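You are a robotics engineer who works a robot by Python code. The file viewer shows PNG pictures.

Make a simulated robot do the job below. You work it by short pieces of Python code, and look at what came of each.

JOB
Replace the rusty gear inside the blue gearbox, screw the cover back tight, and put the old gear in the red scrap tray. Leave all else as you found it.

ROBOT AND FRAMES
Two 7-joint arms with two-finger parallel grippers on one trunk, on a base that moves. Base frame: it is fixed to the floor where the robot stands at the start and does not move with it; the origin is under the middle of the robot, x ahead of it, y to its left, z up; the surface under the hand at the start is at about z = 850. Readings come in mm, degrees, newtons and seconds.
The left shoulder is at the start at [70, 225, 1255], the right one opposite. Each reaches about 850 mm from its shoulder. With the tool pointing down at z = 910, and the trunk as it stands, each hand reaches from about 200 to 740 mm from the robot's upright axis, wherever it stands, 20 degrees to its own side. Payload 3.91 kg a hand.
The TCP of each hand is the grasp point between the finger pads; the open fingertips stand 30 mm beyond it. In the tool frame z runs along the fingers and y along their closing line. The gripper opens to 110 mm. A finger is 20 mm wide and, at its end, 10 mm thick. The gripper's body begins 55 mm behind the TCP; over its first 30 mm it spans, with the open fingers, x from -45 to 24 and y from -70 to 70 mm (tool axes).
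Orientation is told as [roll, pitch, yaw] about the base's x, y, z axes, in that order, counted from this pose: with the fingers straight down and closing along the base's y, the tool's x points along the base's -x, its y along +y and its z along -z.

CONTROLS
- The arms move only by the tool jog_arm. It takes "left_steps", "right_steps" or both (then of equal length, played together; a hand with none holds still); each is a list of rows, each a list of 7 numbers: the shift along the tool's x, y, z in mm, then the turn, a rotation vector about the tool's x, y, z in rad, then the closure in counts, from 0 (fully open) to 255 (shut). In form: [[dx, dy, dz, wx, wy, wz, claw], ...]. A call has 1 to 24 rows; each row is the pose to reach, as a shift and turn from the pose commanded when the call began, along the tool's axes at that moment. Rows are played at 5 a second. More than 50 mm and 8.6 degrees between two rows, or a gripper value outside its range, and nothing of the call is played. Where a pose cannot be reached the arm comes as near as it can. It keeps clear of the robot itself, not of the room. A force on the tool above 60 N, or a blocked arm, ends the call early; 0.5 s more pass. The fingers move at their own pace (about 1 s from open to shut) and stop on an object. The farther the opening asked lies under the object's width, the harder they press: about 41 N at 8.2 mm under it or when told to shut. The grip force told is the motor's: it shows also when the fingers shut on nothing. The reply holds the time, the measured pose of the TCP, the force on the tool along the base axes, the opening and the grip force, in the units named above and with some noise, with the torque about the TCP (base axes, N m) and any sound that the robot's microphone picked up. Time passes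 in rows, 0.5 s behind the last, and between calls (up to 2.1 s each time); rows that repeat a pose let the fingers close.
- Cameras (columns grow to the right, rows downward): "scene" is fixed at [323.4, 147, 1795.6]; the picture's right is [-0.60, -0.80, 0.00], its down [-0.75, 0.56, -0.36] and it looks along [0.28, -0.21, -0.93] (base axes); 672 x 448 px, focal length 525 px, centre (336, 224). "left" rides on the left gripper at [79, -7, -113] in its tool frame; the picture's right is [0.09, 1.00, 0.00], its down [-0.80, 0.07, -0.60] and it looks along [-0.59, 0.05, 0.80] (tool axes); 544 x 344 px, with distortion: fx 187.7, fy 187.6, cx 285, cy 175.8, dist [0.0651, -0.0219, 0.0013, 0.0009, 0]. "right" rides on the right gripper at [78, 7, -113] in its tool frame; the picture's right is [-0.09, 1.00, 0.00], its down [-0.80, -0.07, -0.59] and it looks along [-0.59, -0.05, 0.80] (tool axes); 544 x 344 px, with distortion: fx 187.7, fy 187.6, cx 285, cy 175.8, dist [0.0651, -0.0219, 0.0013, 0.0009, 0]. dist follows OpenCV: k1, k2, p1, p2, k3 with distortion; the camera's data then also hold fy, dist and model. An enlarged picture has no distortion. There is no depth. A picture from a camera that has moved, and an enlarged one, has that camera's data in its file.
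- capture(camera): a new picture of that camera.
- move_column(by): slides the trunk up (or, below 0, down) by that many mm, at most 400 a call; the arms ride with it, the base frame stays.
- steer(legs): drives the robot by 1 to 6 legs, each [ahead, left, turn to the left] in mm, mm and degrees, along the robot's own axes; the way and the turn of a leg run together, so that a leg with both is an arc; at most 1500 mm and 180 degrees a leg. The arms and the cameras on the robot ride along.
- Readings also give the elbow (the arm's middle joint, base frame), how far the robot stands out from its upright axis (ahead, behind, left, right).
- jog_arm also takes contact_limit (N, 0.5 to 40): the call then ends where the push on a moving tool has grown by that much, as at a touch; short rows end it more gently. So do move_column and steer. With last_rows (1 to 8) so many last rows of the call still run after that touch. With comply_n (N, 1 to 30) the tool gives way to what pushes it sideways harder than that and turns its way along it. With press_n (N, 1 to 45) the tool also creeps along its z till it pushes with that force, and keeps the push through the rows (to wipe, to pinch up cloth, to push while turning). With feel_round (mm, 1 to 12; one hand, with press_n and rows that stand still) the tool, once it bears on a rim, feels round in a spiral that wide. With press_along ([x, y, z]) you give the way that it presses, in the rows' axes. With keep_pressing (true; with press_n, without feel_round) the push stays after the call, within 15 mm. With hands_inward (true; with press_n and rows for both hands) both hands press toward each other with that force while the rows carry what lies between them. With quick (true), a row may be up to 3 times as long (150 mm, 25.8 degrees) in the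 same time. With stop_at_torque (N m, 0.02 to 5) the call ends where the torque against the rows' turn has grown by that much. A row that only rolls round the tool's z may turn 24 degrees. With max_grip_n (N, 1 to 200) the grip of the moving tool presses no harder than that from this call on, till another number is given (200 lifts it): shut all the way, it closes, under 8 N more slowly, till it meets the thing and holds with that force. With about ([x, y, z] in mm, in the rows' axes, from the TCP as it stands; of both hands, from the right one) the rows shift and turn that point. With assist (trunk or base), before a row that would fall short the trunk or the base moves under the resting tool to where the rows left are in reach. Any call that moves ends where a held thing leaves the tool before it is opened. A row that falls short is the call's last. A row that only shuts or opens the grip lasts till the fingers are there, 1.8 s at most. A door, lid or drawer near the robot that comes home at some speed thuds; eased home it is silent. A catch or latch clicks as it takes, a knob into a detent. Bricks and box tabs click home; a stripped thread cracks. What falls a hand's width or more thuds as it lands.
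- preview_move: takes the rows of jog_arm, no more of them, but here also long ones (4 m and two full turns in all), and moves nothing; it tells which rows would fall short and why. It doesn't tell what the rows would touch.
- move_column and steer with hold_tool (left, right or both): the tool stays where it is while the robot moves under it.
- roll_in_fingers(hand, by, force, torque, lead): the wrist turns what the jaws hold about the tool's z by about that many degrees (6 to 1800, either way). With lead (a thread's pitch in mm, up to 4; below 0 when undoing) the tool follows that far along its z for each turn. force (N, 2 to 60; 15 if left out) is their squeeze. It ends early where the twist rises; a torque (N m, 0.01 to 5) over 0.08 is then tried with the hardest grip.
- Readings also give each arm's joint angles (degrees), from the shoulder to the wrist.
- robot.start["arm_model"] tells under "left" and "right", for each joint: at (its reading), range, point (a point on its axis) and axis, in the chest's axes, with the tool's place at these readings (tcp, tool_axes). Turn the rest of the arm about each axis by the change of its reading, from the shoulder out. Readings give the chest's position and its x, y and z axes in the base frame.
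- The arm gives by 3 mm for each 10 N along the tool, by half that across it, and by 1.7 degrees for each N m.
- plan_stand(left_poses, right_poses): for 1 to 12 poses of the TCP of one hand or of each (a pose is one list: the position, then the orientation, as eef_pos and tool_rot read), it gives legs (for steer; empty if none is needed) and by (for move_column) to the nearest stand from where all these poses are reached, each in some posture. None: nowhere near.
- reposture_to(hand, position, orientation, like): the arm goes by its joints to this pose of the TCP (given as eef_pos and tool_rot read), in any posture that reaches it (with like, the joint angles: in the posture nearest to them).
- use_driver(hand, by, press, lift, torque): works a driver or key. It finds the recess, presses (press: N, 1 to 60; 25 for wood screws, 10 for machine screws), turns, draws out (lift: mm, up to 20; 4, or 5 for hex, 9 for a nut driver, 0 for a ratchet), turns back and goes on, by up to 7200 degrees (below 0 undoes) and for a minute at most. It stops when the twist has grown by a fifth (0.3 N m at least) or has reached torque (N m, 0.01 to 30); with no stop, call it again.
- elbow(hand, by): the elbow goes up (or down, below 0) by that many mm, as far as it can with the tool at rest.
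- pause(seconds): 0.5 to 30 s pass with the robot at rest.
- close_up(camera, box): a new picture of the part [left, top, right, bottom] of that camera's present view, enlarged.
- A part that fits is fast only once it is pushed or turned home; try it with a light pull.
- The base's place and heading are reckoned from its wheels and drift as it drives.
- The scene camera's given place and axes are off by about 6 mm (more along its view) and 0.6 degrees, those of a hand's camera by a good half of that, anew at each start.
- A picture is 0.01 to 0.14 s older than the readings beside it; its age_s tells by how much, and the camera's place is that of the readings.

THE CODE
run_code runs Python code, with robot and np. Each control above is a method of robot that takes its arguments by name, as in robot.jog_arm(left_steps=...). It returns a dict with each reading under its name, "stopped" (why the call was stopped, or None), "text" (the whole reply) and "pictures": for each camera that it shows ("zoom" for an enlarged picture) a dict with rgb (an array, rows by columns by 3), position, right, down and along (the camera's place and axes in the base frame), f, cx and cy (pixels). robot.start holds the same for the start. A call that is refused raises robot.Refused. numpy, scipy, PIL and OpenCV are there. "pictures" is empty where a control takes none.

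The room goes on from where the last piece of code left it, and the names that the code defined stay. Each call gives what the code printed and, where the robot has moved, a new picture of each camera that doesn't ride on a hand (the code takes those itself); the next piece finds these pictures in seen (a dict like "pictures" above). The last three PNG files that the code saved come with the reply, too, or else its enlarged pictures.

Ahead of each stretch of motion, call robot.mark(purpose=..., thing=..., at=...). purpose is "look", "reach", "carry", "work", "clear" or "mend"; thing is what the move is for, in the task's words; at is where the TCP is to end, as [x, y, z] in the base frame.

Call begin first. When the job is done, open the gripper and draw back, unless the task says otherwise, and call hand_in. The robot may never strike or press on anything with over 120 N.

Request:
begin()

```text
The code runs in /workdir/runs/start0.
clock: 0.0
left_eef_pos: [424.5, 287.7, 1064.3]
left_tool_rot: [0.0, 0.1, 0.0]
left_force: [0.0, -0.6, 0.1]
left_wrist_torque: [0.0, -0.02, 0.03]
left_width: 109.9
left_grip_force: 0.0
left_joint angles: [-32.7, 129.5, 33.1, 118.4, -67.8, 25.0, 145.5]
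left_elbow: [190.7, 449.9, 1412.3]
right_eef_pos: [369.1, -66.9, 1138.3]
right_tool_rot: [-0.1, 0.0, 0.0]
right_force: [0.1, -1.1, 0.6]
right_wrist_torque: [-0.01, 0.03, 0.0]
right_width: 110.1
right_grip_force: 0.0
right_joint angles: [149.4, 22.4, -122.3, 122.8, -54.9, 42.0, -172.0]
right_elbow: [223.9, -323.6, 1492.9]
trunk travel left (down, up): [-750.0, 190.0]
robot x, y, heading: [0.1, -0.6, 0.0]
stands out: [476.0, 265.0, 532.0, 395.0]
chest position: [4.6, 0.4, 1254.1]
chest axes: [[1.0, 0.0, -0.0034], [0.0, 1.0, -0.001], [0.0034, 0.001, 1.0]]
at 0 s; pictures: scene
```

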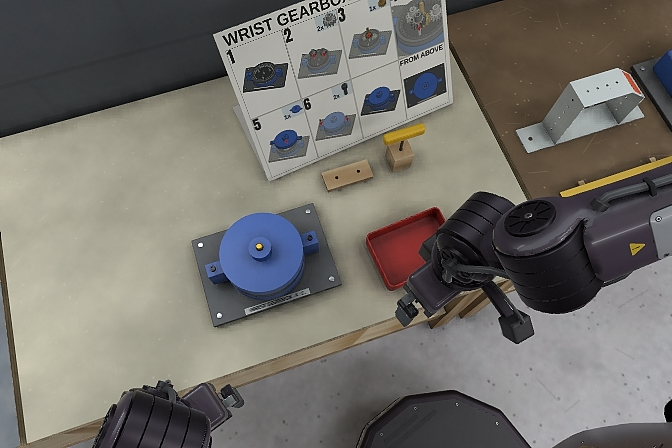

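```python
from PIL import Image
import os, json
print(robot.start.keys())
print(robot.start['arm_model'])
def save(p,name,scale=1):
    im=Image.fromarray(p['rgb'])
    if scale!=1: im=im.resize((int(im.width*scale),int(im.height*scale)),Image.LANCZOS)
    im.save(name)
def zoom(cam,box,name=None):
    r=robot.close_up(camera=cam,box=box)
    p=r['pictures']['zoom']
    if name: save(p,name)
    return p
z1=zoom('scene',[205,0,465,185],'z1.png')
z2=zoom('scene',[180,190,360,330],'z2.png')
z3=zoom('scene',[310,110,450,205],'z3.png')
print({k:(v if k!='rgb' else v.shape) for k,v in z1.items()})
```

```text
dict_keys(['stopped', 'text', 'clock', 'left_eef_pos', 'left_tool_rot', 'left_force', 'left_wrist_torque', 'left_width', 'left_grip_force', 'left_joint angles', 'left_elbow', 'right_eef_pos', 'right_tool_rot', 'right_force', 'right_wrist_torque', 'right_width', 'right_grip_force', 'right_joint angles', 'right_elbow', 'trunk travel left (down, up)', 'robot x, y, heading', 'stands out', 'chest position', 'chest axes', 'pictures', 'arm_model'])
{'left': {'at': [-32.68, 129.48, 33.07, 118.4, -67.83, 24.97, 145.48], 'range': [[-66.0, 170.0], [-23.0, 147.0], [-147.0, 147.0], [2.0, 144.0], [-84.0, 84.0], [-115.0, 115.0], [-172.0, 172.0]], 'point': [[65.7, 153.8, 0.6], [65.7, 223.8, 0.6], [96.5, 293.2, 49.0], [186.9, 448.2, 159.8], [389.4, 267.0, 71.7], [415.8, 285.0, 3.9], [416.1, 285.1, -51.1]], 'axis': [[0.0, -1.0, -0.001], [0.8435, 0.0005, -0.5371], [-0.3415, -0.7713, -0.537], [0.1128, 0.5336, -0.8382], [-0.7442, -0.5135, -0.4271], [-0.5671, 0.8237, -0.0022], [-0.0058, -0.0013, 1.0]], 'slides': [False, False, False, False, False, False, False], 'tcp': [416.9, 285.3, -186.1], 'tool_axes': [[-1.0, -0.0005, -0.0058], [-0.0005, 1.0, 0.0013], [0.0058, 0.0013, -1.0]]}, 'right': {'at':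 [149.41, 22.44, -122.32, 122.84, -54.88, 42.01, -172.04], 'range': [[-66.0, 170.0], [-23.0, 147.0], [-147.0, 147.0], [2.0, 144.0], [-84.0, 84.0], [-115.0, 115.0], [-172.0, 172.0]], 'point': [[65.7, -156.2, 0.3], [65.7, -226.2, 0.2], [107.8, -260.6, 71.9], [218.5, -325.3, 239.4], [310.4, -77.1, 131.8], [360.4, -70.1, 76.4], [360.8, -70.1, 21.4]], 'axis': [[0.0, -1.0, -0.001], [0.8625, 0.0005, -0.506], [0.4677, -0.3825, 0.7969], [-0.6257, 0.4935, 0.6041], [0.7315, 0.1023, 0.6741], [-0.1384, 0.9904, -0.0001], [0.0065, 0.0008, -1.0]], 'slides': [False, False, False, False, False, False, False], 'tcp': [361.7, -70.0, -113.6], 'tool_axes': [[-1.0, 0.0001, -0.0065], [0.0001, 1.0, 0.0008], [0.0065, 0.0008, -1.0]]}}
{'position': array([ 323.4,  147. , 1795.6]), 'right': array([-0.5974, -0.8019,  0.    ]), 'down': array([-0.7496,  0.5584, -0.3554]), 'along': array([ 0.285 , -0.2123, -0.9347]), 'f': 1272.1, 'cx': 338.4, 'cy': 542.4, 'age_s': 0.117, 'rgb': (448, 672, 3)}
at 0 s; pictures: z1.png, z2.png, z3.png
```

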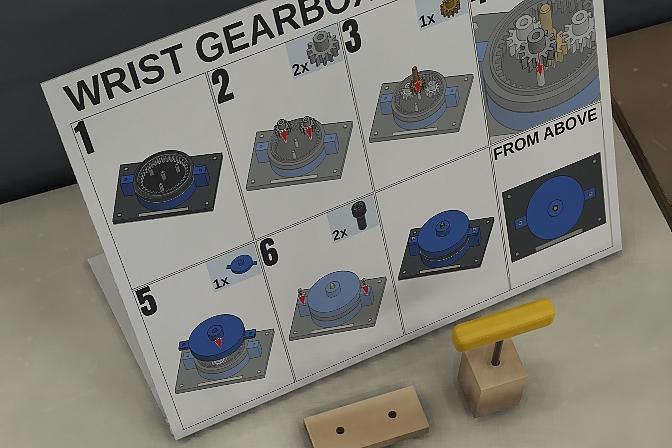

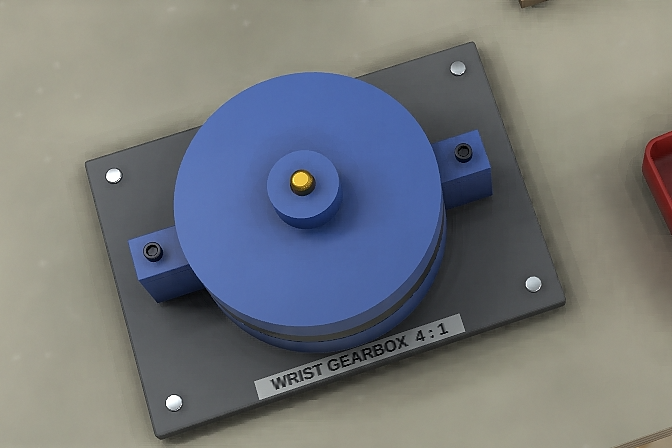

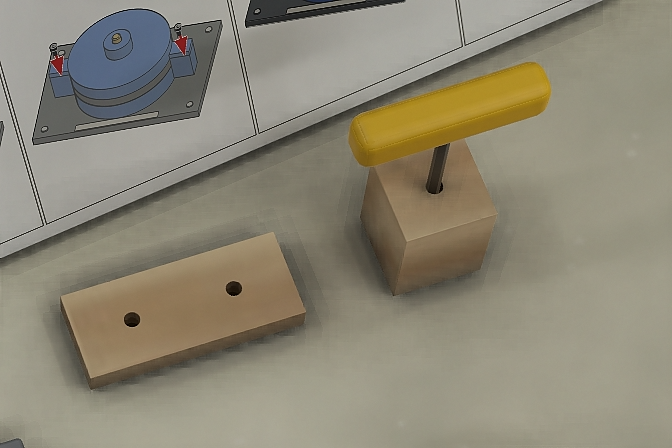

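```python
pl=robot.capture(camera='left')['pictures']['left']
pr=robot.capture(camera='right')['pictures']['right']
save(pl,'l.png',2); save(pr,'r.png',2)
print({k:(v if k!='rgb' else v.shape) for k,v in pl.items()})
print({k:(v if k!='rgb' else v.shape) for k,v in pr.items()})
ps=robot.capture(camera='scene')['pictures']['scene']
save(ps,'s.png',2)
```

```text
{'position': array([ 344.6,  280.9, 1178.6]), 'right': array([-8.810e-02,  9.961e-01, -2.000e-04]), 'down': array([0.8015, 0.071 , 0.5937]), 'along': array([ 0.5914,  0.0522, -0.8047]), 'f': 187.7, 'cx': 285.0, 'cy': 175.8, 'fy': 187.6, 'dist': array([ 0.0651, -0.0219,  0.0013,  0.0009,  0.    ]), 'model': 'radial', 'age_s': 0.127, 'rgb': (344, 544, 3)}
{'position': array([ 288.9,  -60.2, 1251.5]), 'right': array([ 0.0889,  0.996 , -0.0012]), 'down': array([ 0.8005, -0.0707,  0.5951]), 'along': array([ 0.5927, -0.0539, -0.8036]), 'f': 187.7, 'cx': 285.0, 'cy': 175.8, 'fy': 187.6, 'dist': array([ 0.0651, -0.0219,  0.0013,  0.0009,  0.    ]), 'model': 'radial', 'age_s': 0.104, 'rgb': (344, 544, 3)}
at 0 s; pictures: l.png, r.png, s.png
```

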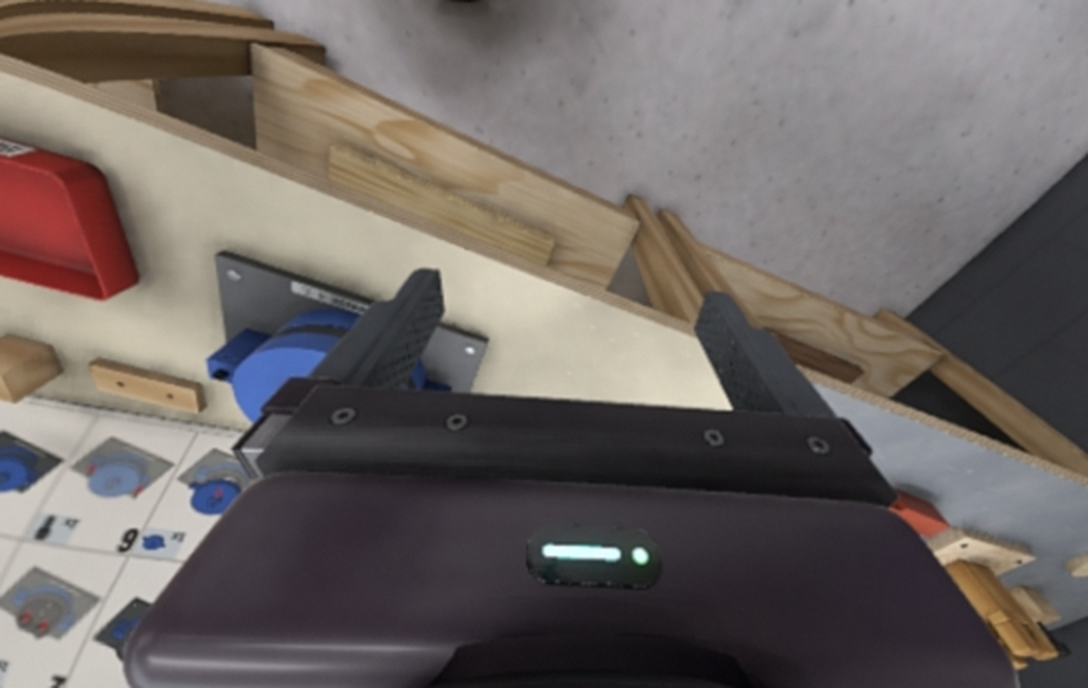

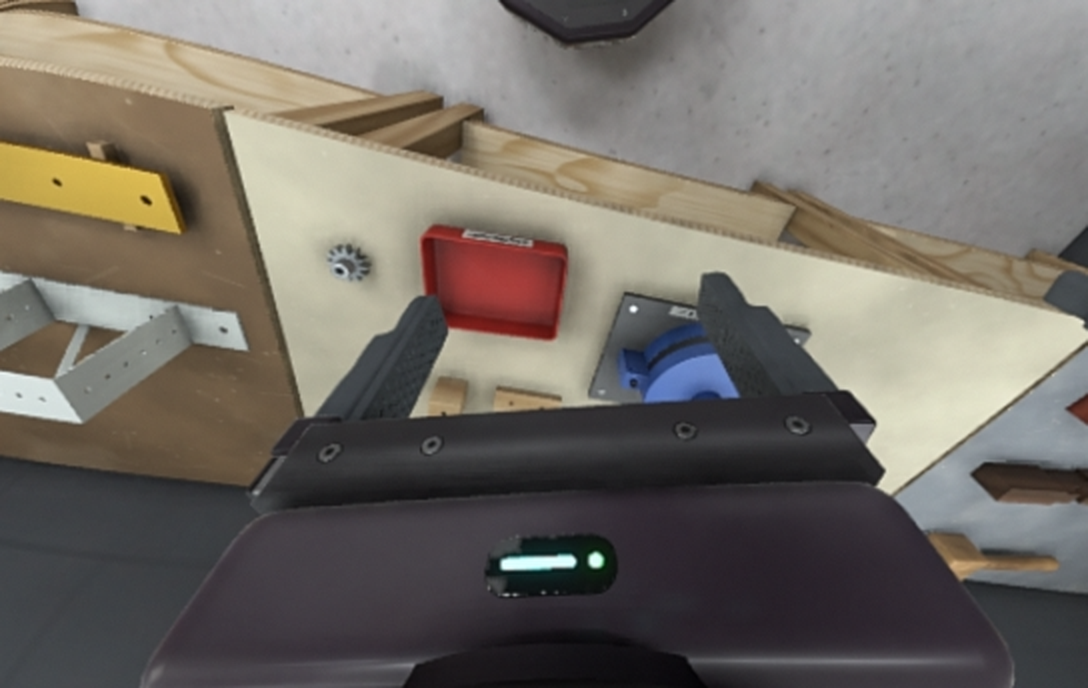

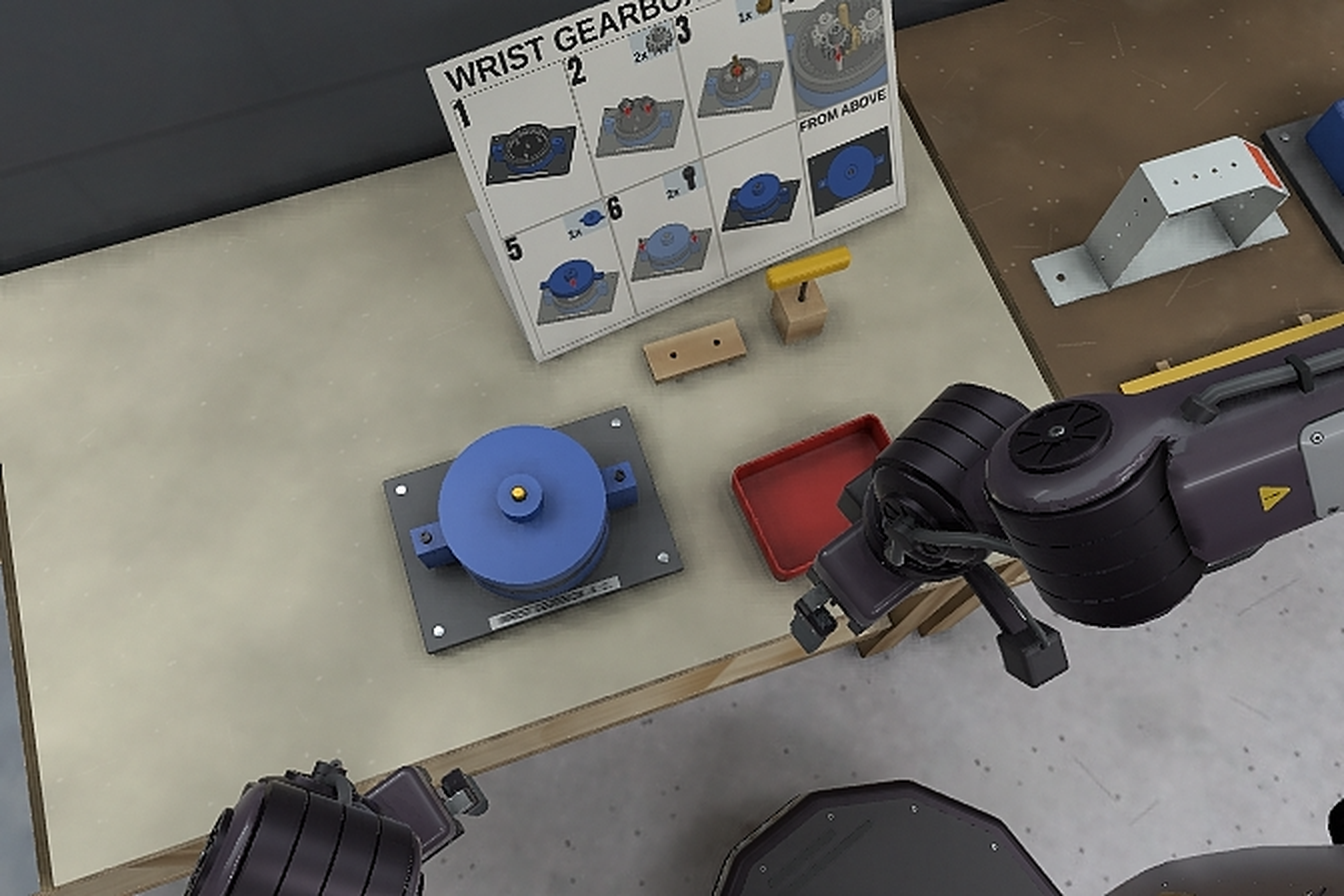

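```python
za=zoom('scene',[360,-10+10,460,67],'z1.png')
zb=zoom('scene',[270,5,390,85],'z2.png')
zc=zoom('right',[145,108,205,152],'z3.png')
print({k:(v if k!='rgb' else v.shape) for k,v in zc.items()})
```

```text
{'position': array([ 288.9,  -60.2, 1251.5]), 'right': array([ 0.0889,  0.996 , -0.0012]), 'down': array([ 0.8005, -0.0707,  0.5951]), 'along': array([ 0.5927, -0.0539, -0.8036]), 'f': 1489.4, 'cx': 1125.3, 'cy': 530.5, 'age_s': 0.104, 'rgb': (346, 544, 3)}
at 0 s; pictures: z1.png, z2.png, z3.png
```

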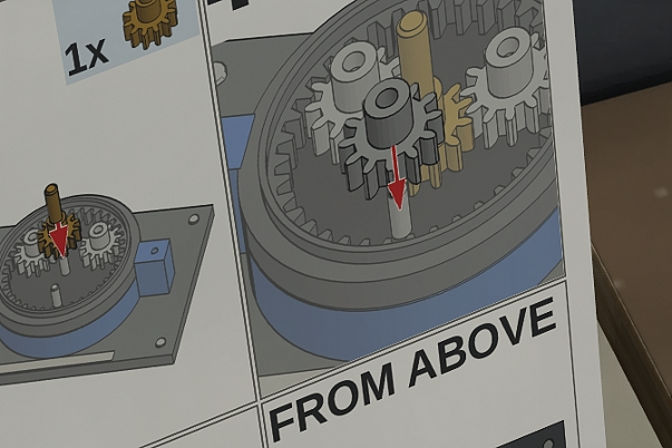

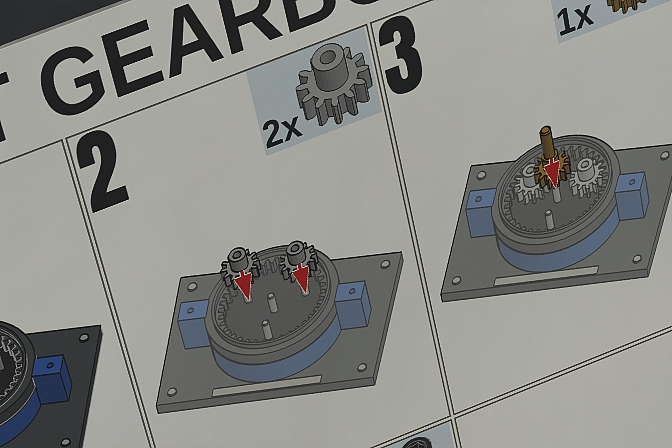

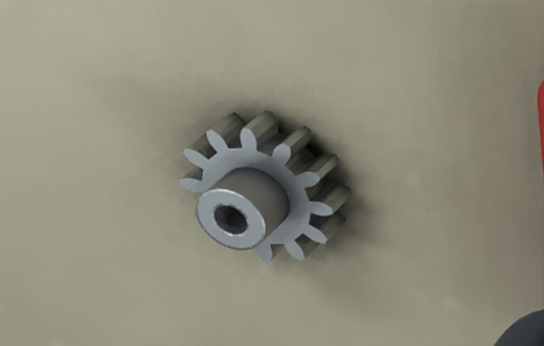

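```python
zd=zoom('scene',[190,235,280,295],'z1.png')
ze=zoom('scene',[245,205,335,265],'z2.png')
zf=zoom('scene',[245,95,365,175],'z3.png')
```

```text
at 0 s; pictures: z1.png, z2.png, z3.png
```

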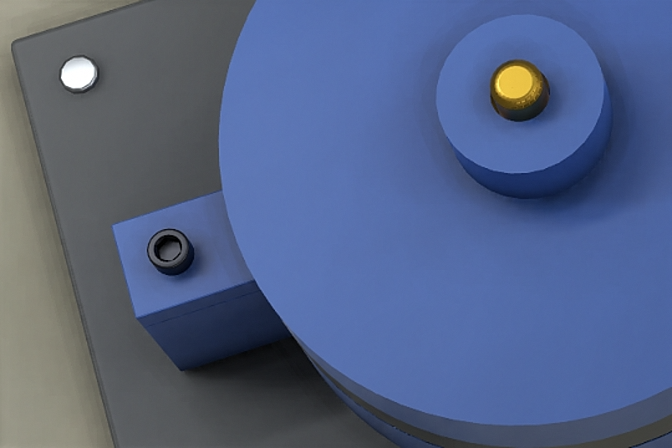

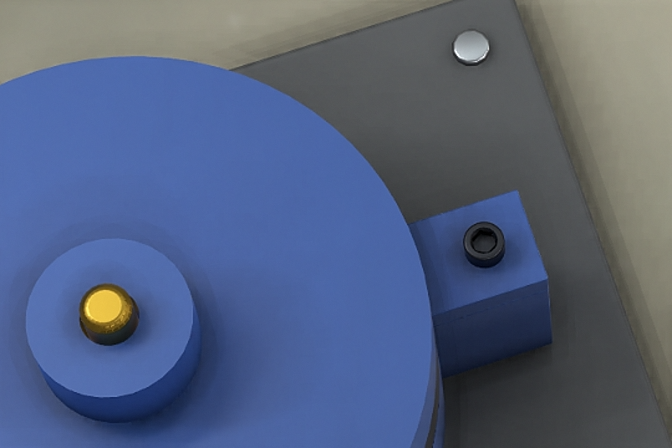

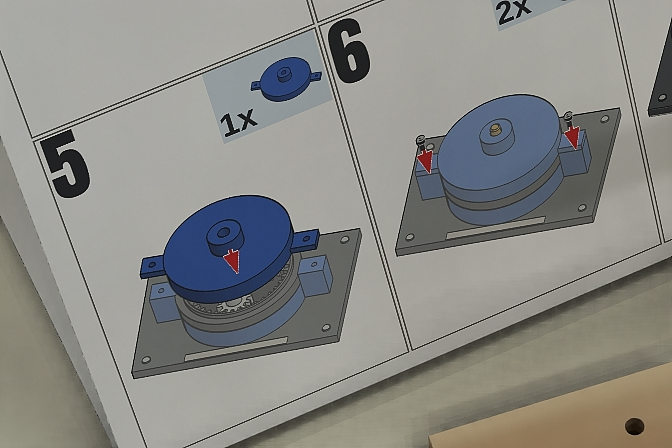

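```python
import cv2
def ray(p,u,v):
    if 'dist' in p and p.get('dist') is not None:
        K=np.array([[p['f'],0,p['cx']],[0,p.get('fy',p['f']),p['cy']],[0,0,1]])
        x,y=cv2.undistortPoints(np.array([[[u,v]]],float),K,np.array(p['dist']))[0,0]
    else:
        x=(u-p['cx'])/p['f']; y=(v-p['cy'])/p['f']
    d=np.array(p['along'])+x*np.array(p['right'])+y*np.array(p['down'])
    return np.array(p['position'],float), d/np.linalg.norm(d)
def onz(p,u,v,z):
    o,d=ray(p,u,v); return o+d*(z-o[2])/d[2]
def tri(*obs):
    A=np.zeros((3,3));b=np.zeros(3);rs=[]
    for p,u,v in obs:
        o,d=ray(p,u,v); M=np.eye(3)-np.outer(d,d); A+=M;b+=M@o; rs.append((o,M))
    X=np.linalg.solve(A,b)
    return X,[round(float(np.linalg.norm(M@(X-o))),2) for o,M in rs]
def proj(p,X):
    X=np.atleast_2d(X)-np.array(p['position'])
    z=X@np.array(p['along']); x=X@np.array(p['right'])/z; y=X@np.array(p['down'])/z
    if p.get('dist') is not None:
        k1,k2,p1,p2,k3=p['dist']; r2=x*x+y*y; g=1+k1*r2+k2*r2**2+k3*r2**3
        x,y=x*g+2*p1*x*y+p2*(r2+2*x*x), y*g+p1*(r2+2*y*y)+2*p2*x*y
    return np.squeeze(np.stack([p['cx']+p['f']*x,p['cy']+p.get('fy',p['f'])*y],-1))
np.set_printoptions(precision=2,suppress=True,linewidth=150)
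zl=zoom('left',[90,115,255,220],'z1.png')
zr=zoom('right',[285,135,410,215],'z2.png')
zl2=zoom('left',[0,155,110,225],'z3.png')
```

```text
at 0 s; pictures: z1.png, z2.png, z3.png
```

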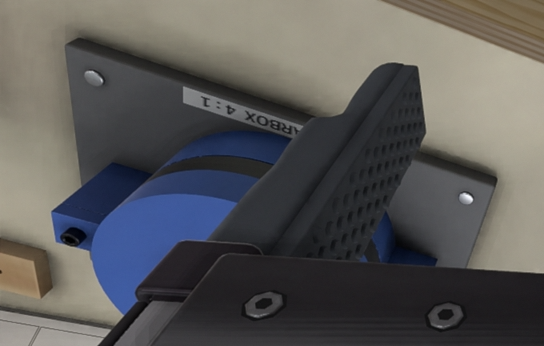

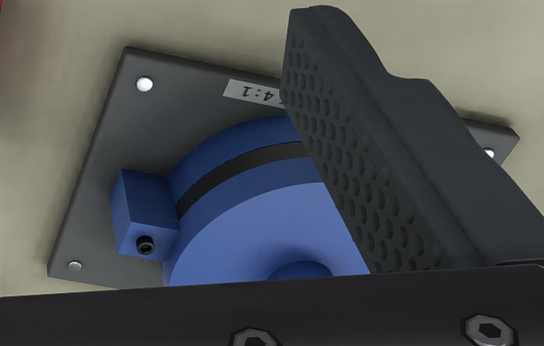

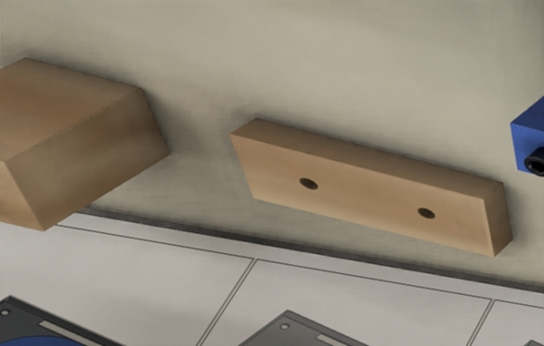

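```python
print('rivet NR',tri((z2,533,284),(zl,93,77),(zr,144,84)), tri((zl,93,77),(zr,144,84)),tri((z2,533,284),(zl,93,77)),tri((z2,533,284),(zr,144,84)))
print('rivet NL',tri((z2,174,403),(zl,466,198),(zr,490,154)),tri((zl,466,198),(zr,490,154)))
print('rivet FR',tri((z2,458,68),(zr,75,266)))
print('screwR',tri((ze,484,241),(zl,72,238),(zr,146,245)),tri((zl,72,238),(zr,146,245)))
print('holeL',tri((z3,132,319),(zl2,426,213)))
print('holeR',tri((z3,234,288),(zl2,309,183)))
for z in (850,860):
    print(z,[onz(z2,*q,z) for q in [(533,284),(174,403),(458,68),(113,176)]])
print('gear',onz(zc,230,216,880),onz(zc,260,205,865))
```

```text
rivet NR (array([524.08,  -1.86, 857.71]), [7.7, 4.47, 3.77]) (array([521.74,  -5.6 , 858.44]), [0.26, 0.26]) (array([521.07,   4.43, 867.93]), [4.97, 4.97]) (array([534.49,  -0.57, 834.56]), [2.32, 2.32])
rivet NL (array([590.71, 200.79, 856.37]), [6.43, 5.21, 1.68]) (array([586.46, 196.73, 859.97]), [0.08, 0.08])
rivet FR (array([670.69, -45.52, 839.7 ]), [3.5, 3.5])
screwR (array([597.22,  -7.59, 910.3 ]), [7.19, 4.4, 3.39]) (array([594.19, -10.74, 911.57]), [0.47, 0.47])
holeL (array([ 680.12, -126.83,  863.24]), [5.44, 5.44])
holeR (array([ 666.19, -169.43,  862.95]), [5.33, 5.33])
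850 [array([529.62,   3.64, 850.  ]), array([595.1 , 207.19, 850.  ]), array([665.36, -40.17, 850.  ]), array([731.31, 164.09, 850.  ])]
860 [array([527.44,   5.15, 860.  ]), array([592.22, 206.56, 860.  ]), array([661.74, -38.19, 860.  ]), array([727.  , 163.91, 860.  ])]
gear [ 437.02 -315.33  880.  ] [ 440.57 -315.85  865.  ]
at 0 s; pictures: none, as the robot has not moved
```

```python
zr2=zoom('right',[200,105,300,215],'z1.png')
zs2=zoom('scene',[355,195,475,300],'z2.png')
zr3=zoom('right',[95,35,275,150],'z3.png')
off=np.array([-5.7,-10.3,0])
th=np.radians(-17.8); U=np.array([np.cos(th),np.sin(th),0]); V=np.array([-np.sin(th),np.cos(th),0])
def uv(P): return np.array([P@U,P@V,P[2]])
S=lambda p,u,v,z: onz(p,u,v,z)+off
for n,q in dict(edgeL=(26,445),edgeM=(300,358),cornerBL=(0,137),sheetBL=(270,180),sheetBR=(452,103)).items(): print(n,S(ps,*q,850),uv(S(ps,*q,850)))
for z in (1050,1100,1150): print('sheetTL',z,uv(S(ps,213,34,z)))
for z in (100,200,300): print('base front',z,S(ps,450,391,z))
print('corner',uv(onz(pr,113,55,850)),uv(onz(pr,540,158,850)))
print('keyblock', [uv(S(z3,*q,850)) for q in [(394,295),(481,268),(361,217)]])
for z in (890,900,910): print('keyblock top',z, [uv(S(z3,*q,z)) for q in [(406,241),(497,213),(435,187)]])
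for z in (940,950,960,970): print('handle',z, [uv(S(z3,*q,z)) for q in [(358,135),(546,82)]])
print('rest', [uv(S(z3,*q,863)) for q in [(132,319),(234,288),(61,296),(89,377),(305,313),(274,233)]],[uv(S(z3,*q,850)) for q in [(91,389),(304,324)]])
print('gear',uv(onz(zc,230,216,880)))
```

```text
edgeL [598.69 569.16 850.  ] [396.04 724.93 850.  ]
edgeM [441.94 122.96 850.  ] [383.2  252.17 850.  ]
cornerBL [1171.99  361.42  850.  ] [1005.4   702.39  850.  ]
sheetBL [759.55 -28.73 850.  ] [731.97 204.83 850.  ]
sheetBR [ 678.88 -437.65  850.  ] [ 780.17 -209.17  850.  ]
sheetTL 1050 [ 937.66  224.6  1050.  ]
sheetTL 1100 [ 892.26  224.78 1100.  ]
sheetTL 1150 [ 846.87  224.96 1150.  ]
base front 100 [ 183.44 -201.23  100.  ]
base front 200 [ 191.36 -181.3   200.  ]
base front 300 [ 199.28 -161.37  300.  ]
corner [ 392.6 -256.4  850. ] [398.08 672.62 850.  ]
keyblock [array([668.6 , -31.26, 850.  ]), array([668.54, -70.92, 850.  ]), array([707.95, -31.24, 850.  ])]
keyblock top 890 [array([672.71, -33.82, 890.  ]), array([672.64, -73.93, 890.  ]), array([692.18, -54.2 , 890.  ])]
keyblock top 900 [array([668.16, -30.94, 900.  ]), array([668.1, -70.6, 900. ]), array([687.42, -51.09, 900.  ])]
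keyblock top 910 [array([663.61, -28.05, 910.  ]), array([663.55, -67.27, 910.  ]), array([682.65, -47.98, 910.  ])]
handle 940 [array([699.75, -18.42, 940.  ]), array([698.04, -97.61, 940.  ])]
handle 950 [array([694.62, -15.55, 950.  ]), array([692.93, -93.81, 950.  ])]
handle 960 [array([689.49, -12.68, 960.  ]), array([687.82, -90.02, 960.  ])]
handle 970 [array([684.36,  -9.81, 970.  ]), array([682.71, -86.22, 970.  ])]
rest [array([687.95,  79.6 , 863.  ]), array([687.72,  34.52, 863.  ]), array([707.64, 104.24, 863.  ]), array([668.61, 104.99, 863.  ]), array([667.21,  10.42, 863.  ]), array([706.58,   9.79, 863.  ])] [array([668.82, 104.25, 850.  ]), array([668.19,   9.59, 850.  ])]
gear [ 512.5  -166.64  880.  ]
at 0 s; pictures: z1.png, z2.png, z3.png
```

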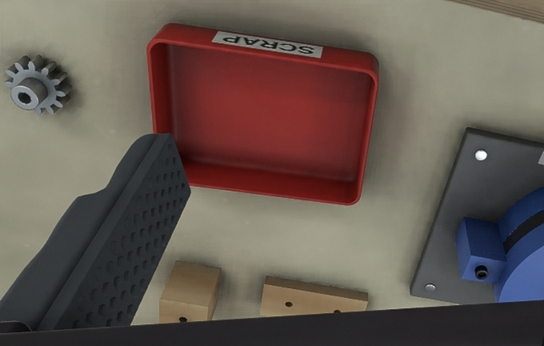

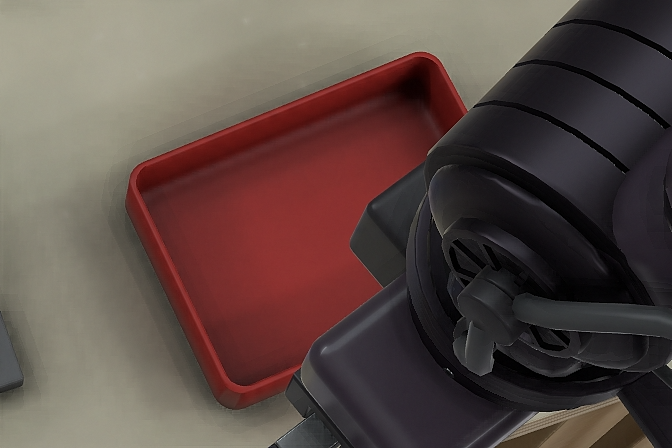

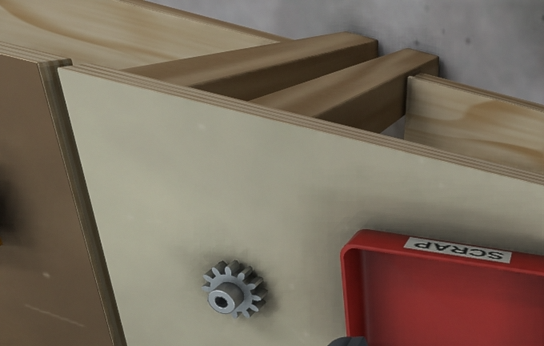

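```python
from scipy.spatial.transform import Rotation as Rot, Slerp
from scipy.optimize import least_squares
AM=robot.start['arm_model']
R0=np.diag([-1.,1.,-1.])
def rpy2R(rpy): return Rot.from_euler('xyz',rpy,degrees=True).as_matrix()@R0
def R2rpy(R): return Rot.from_matrix(R@R0.T).as_euler('xyz',degrees=True)
def fk(h,q,full=False):
    m=AM[h]; R=np.eye(3); t=np.zeros(3); pts=[]
    for i in range(7):
        a=np.array(m['axis'][i]); a=a/np.linalg.norm(a); p=np.array(m['point'][i])
        pts.append(R@p+t)
        Ri=Rot.from_rotvec(a*np.radians(q[i]-m['at'][i])).as_matrix()
        t=R@(p-Ri@p)+t; R=R@Ri
    P=R@np.array(m['tcp'])+t; RR=R@np.array(m['tool_axes']).T
    return (P,RR,pts) if full else (P,RR)
def ik(h,P,R,q0):
    rg=np.array(AM[h]['range']); q0=np.clip(q0,rg[:,0]+1e-3,rg[:,1]-1e-3)
    def f(q):
        p,r=fk(h,q); mid=(rg[:,0]+rg[:,1])/2; hw=(rg[:,1]-rg[:,0])/2
        return np.r_[p-P,300*Rot.from_matrix(r@R.T).as_rotvec(),0.002*(q-q0),0.6*((q-mid)/hw)**4]
    s=least_squares(f,q0,bounds=(rg[:,0],rg[:,1]))
    return s.x,np.linalg.norm(s.fun[:6])
poses=[('key',688,-51,951,-90),('keyup',688,-51,1030,-90),('scrR',569,172,1010,-90),('scrL',569,350,1010,-90),('scrLpick',569,350,945,-90),('rest',688,80,900,-90),('gear',569,261,930,-90),('tray',518,-12,890,-90),('new',512,-166,900,-90)]
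for bu,bv in [(80,260),(70,220),(60,180)]:
    print(bu,bv)
    q=np.array(AM['right']['at']); q[6]=-80
    for n,u,v,z,psi in poses:
        q,e=ik('right',np.array([u-bu-4.6,v-bv,z-1254.]),rpy2R([0,0,psi]),q)
        print('  ',n,q.round(0),round(e,1))
T=lambda u,v,z: u*U+v*V+np.array([0,0,z])
print(robot.plan_stand(right_poses=[list(T(u,v,z))+[0,0,psi-17.8] for n,u,v,z,psi in poses],left_poses=[list(T(569,261,960))+[0,0,-17.8]]))
```

```text
80 260
   key [ 103.   30. -130.   61.  -66.   26. -148.] 0.0
   keyup [ 114.   29. -135.   63.  -70.   33. -148.] 0.0
   scrR [ 117.   20. -122.   97.  -65.   22. -105.] 0.0
   scrL [ 112.  -11. -119.   72.  -65.   31.  -96.] 0.0
   scrLpick [ 102.  -11. -118.   68.  -66.   22. -100.] 0.0
   rest [  95.   17. -124.   58.  -64.   21. -136.] 0.0
   gear [ 102.    5. -119.   83.  -64.   15. -102.] 0.0
   tray [  97.   55. -118.  106.  -67.   -2. -131.] 0.0
   new [  98.   73. -117.   96.  -71.    0. -158.] 0.0
70 220
   key [ 103.   25. -130.   59.  -66.   27. -144.] 0.0
   keyup [ 113.   24. -134.   61.  -69.   35. -144.] 0.0
   scrR [ 115.   13. -122.   91.  -64.   25. -103.] 0.0
   scrL [ 110.  -20. -121.   59.  -67.   36.  -99.] 0.0
   scrLpick [  99.  -20. -119.   53.  -68.   26. -103.] 0.0
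   rest [  94.    9. -124.   51.  -65.   24. -134.] 0.0
   gear [ 100.   -3. -118.   73.  -65.   18. -102.] 0.0
   tray [  97.   48. -119.  104.  -66.   -1. -125.] 0.0
   new [  98.   68. -118.   98.  -70.    0. -151.] 0.0
60 180
   key [ 101.   19. -130.   55.  -65.   29. -141.] 0.0
   keyup [ 112.   18. -134.   58.  -69.   37. -141.] 0.0
   scrR [ 114.    5. -121.   83.  -64.   27. -102.] 0.0
   scrL [  98.  -23. -103.   43.  -82.   17. -113.] 18.7
   scrLpick [  87.  -23.  -97.   39.  -82.    3. -118.] 20.3
   rest [  91.    0. -126.   41.  -66.   28. -134.] 0.0
   gear [  98.  -11. -118.   62.  -67.   21. -105.] 0.0
   tray [  97.   40. -119.  102.  -65.    1. -120.] 0.0
   new [  99.   62. -119.   99.  -69.    1. -144.] 0.0
{'stopped': None, 'text': 'legs: [[150.0, 150.0, 0.0]]\nby: 0.0', 'legs': [[150.0, 150.0, 0.0]], 'by': 0.0, 'pictures': {}}
at 0 s; pictures: scene
```

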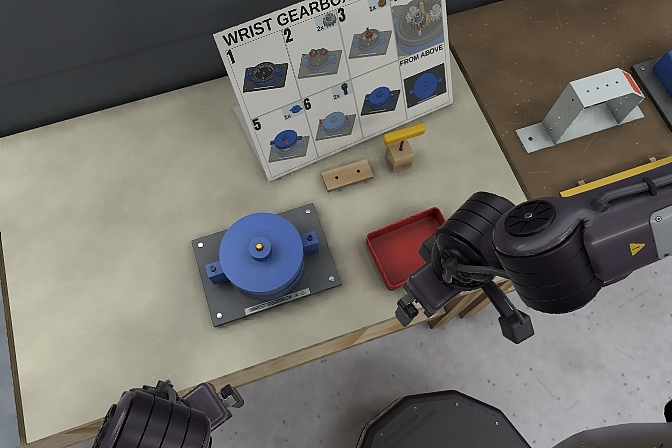

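```python
D=T(78,260,0)[:2]; a=np.radians(8.9)
leg=np.array([[np.cos(a),-np.sin(a)],[np.sin(a),np.cos(a)]])@D/(np.sin(a)/a)
print(leg)
robot.mark(purpose='reach',thing='gearbox (stand square in front of it)',at=[float(x) for x in T(78+369,260-67,1138)])
last=robot.steer(legs=[[float(leg[0]),float(leg[1]),-17.8]])
print(last['text'])
pl=robot.capture(camera='left')['pictures']['left']
pr=robot.capture(camera='right')['pictures']['right']
save(pl,'l.png',2); save(pr,'r.png',2)
```

```text
[117.76 245.79]
clock: 2.5
left_eef_pos: [646.7, 360.6, 1064.8]
left_tool_rot: [-0.1, 0.1, -17.8]
left_force: [0.0, 0.5, -0.4]
left_wrist_torque: [0.01, 0.03, -0.04]
left_width: 109.9
left_grip_force: 0.1
left_joint angles: [-32.8, 129.6, 33.1, 118.3, -67.8, 25.1, 145.5]
left_elbow: [475.6, 588.1, 1414.7]
right_eef_pos: [485.9, 39.7, 1138.4]
right_tool_rot: [-0.1, 0.1, -18.0]
right_force: [-0.3, 0.2, -0.6]
right_wrist_torque: [0.04, 0.02, 0.02]
right_width: 110.1
right_grip_force: 0.0
right_joint angles: [149.4, 22.4, -122.3, 122.8, -54.9, 42.1, -172.1]
right_elbow: [266.5, -160.0, 1494.1]
trunk travel left (down, up): [-750.0, 190.0]
robot x, y, heading: [147.4, 218.0, -17.9]
stands out: [477.0, 265.0, 532.0, 394.0]
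chest position: [159.0, 217.0, 1254.2]
chest axes: [[0.9512, -0.3085, -0.0037], [0.3085, 0.9512, -0.0013], [0.0039, 0.0001, 1.0]]
at 3 s; pictures: scene, l.png, r.png
```

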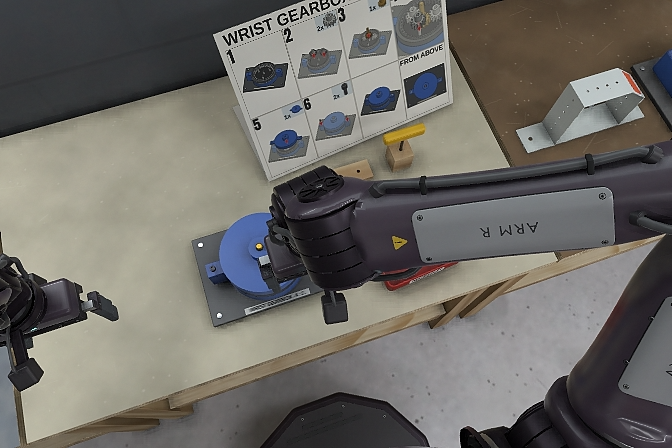

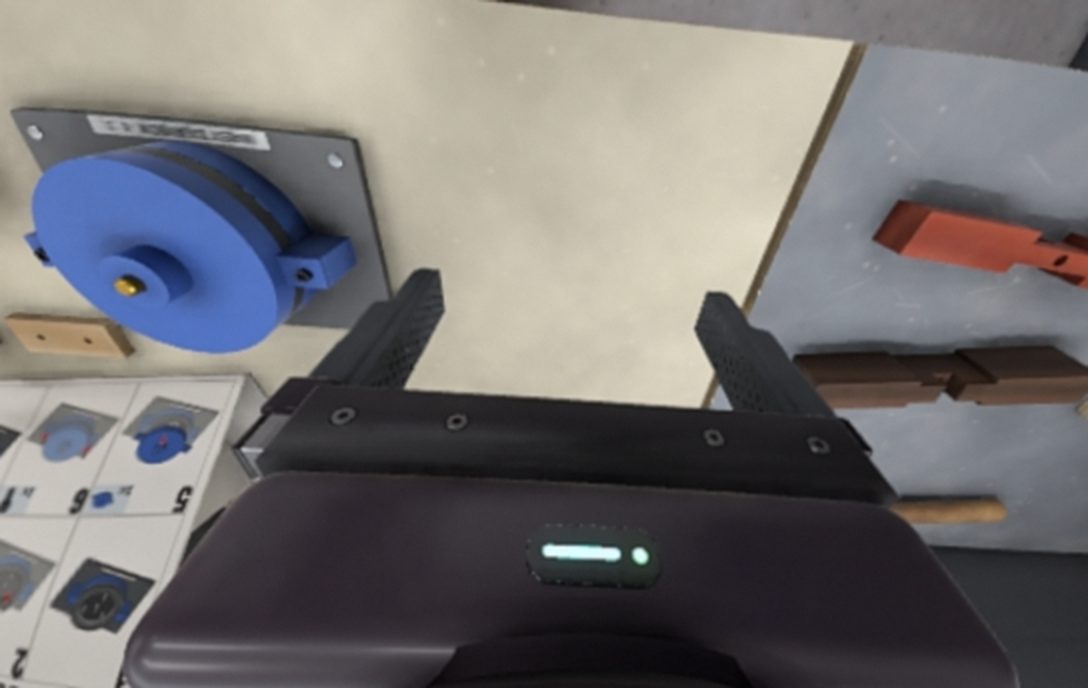

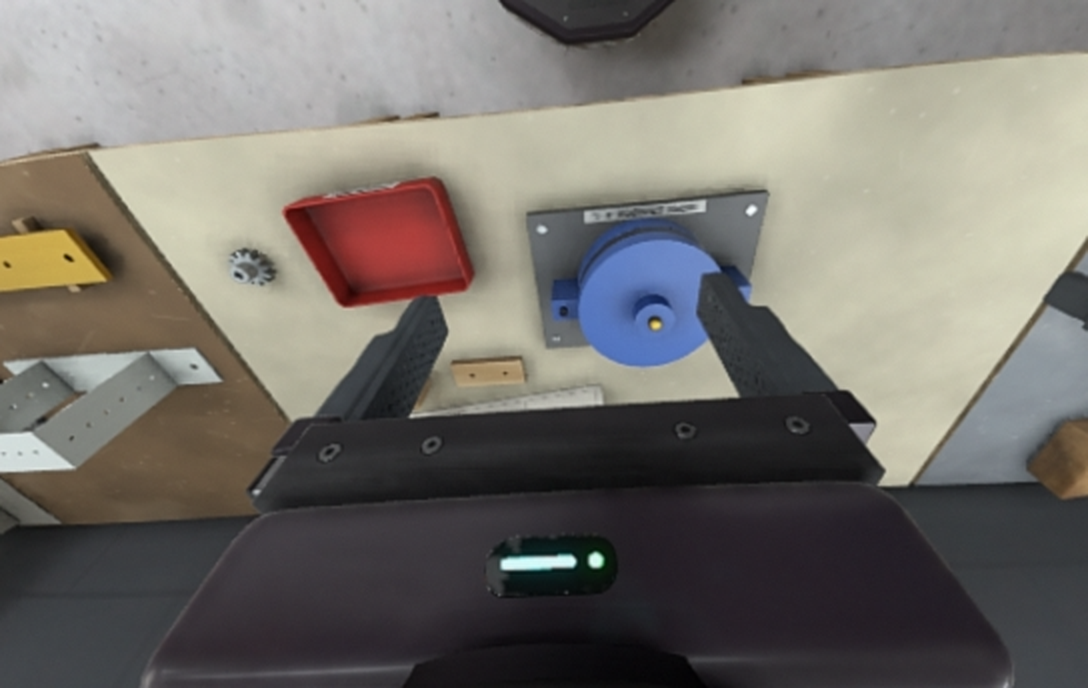

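```python
A1=zoom('left',[0,95,105,185],'z1.png')
A2=zoom('left',[100,55,205,165],'z2.png')
A3=zoom('right',[215,125,345,205],'z3.png')
A4=zoom('right',[255,85,395,145])
A5=zoom('left',[0,45,90,105])
A6=zoom('right',[95,110,160,155])
for n,p in dict(z1=A1,z2=A2,z3=A3).items(): save(p,n+'.png',2)
```

```text
at 3 s; pictures: z1.png, z2.png, z3.png
```

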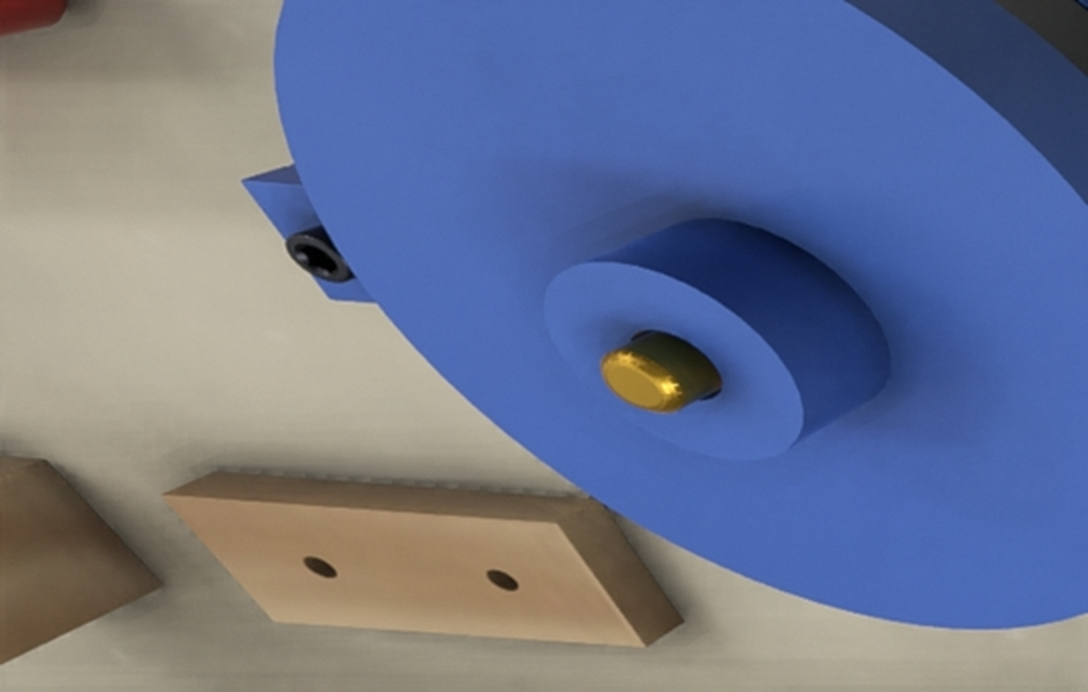

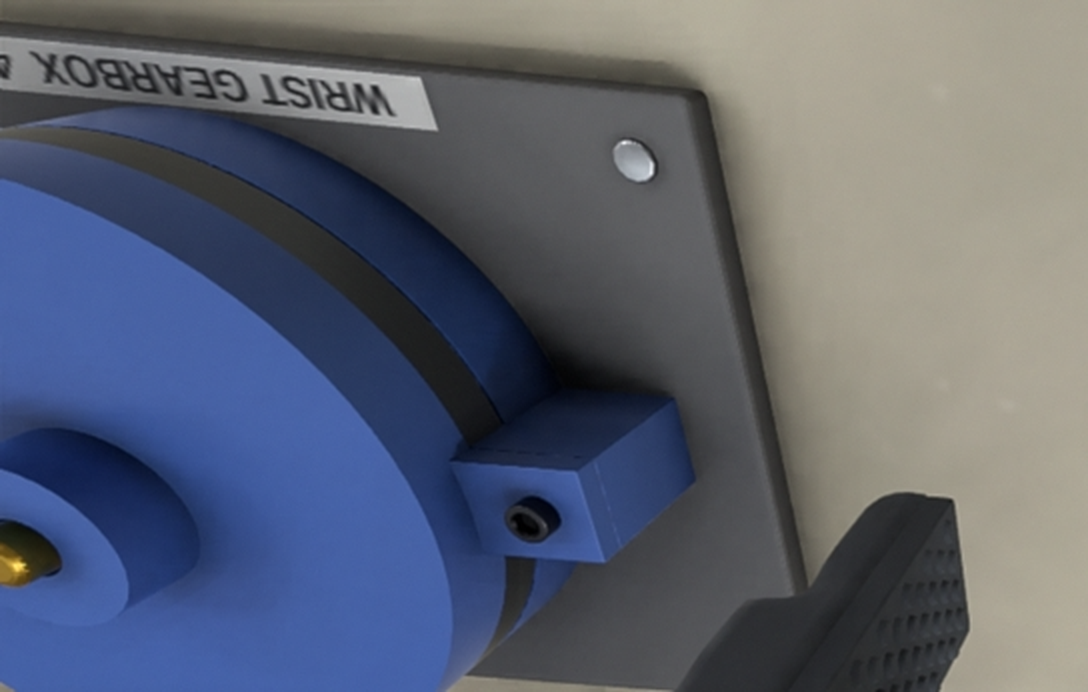

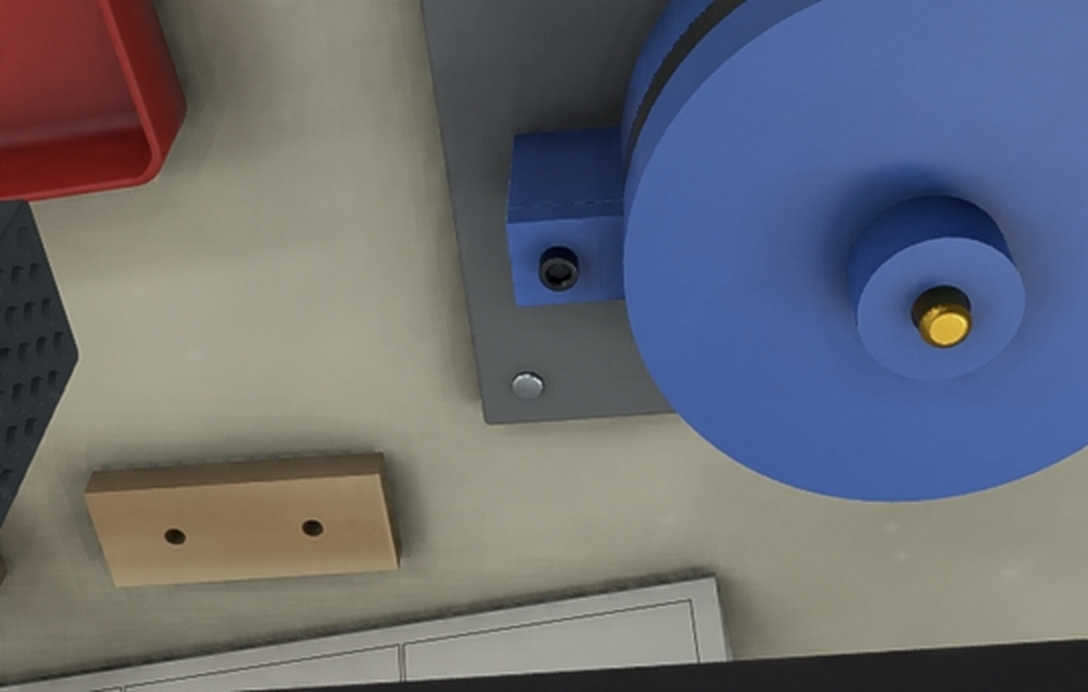

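```python
for n,p in dict(z1=A4,z2=A5,z3=A6).items(): save(p,n+'.png',2)
```

```text
at 3 s; pictures: z1.png, z2.png, z3.png
```

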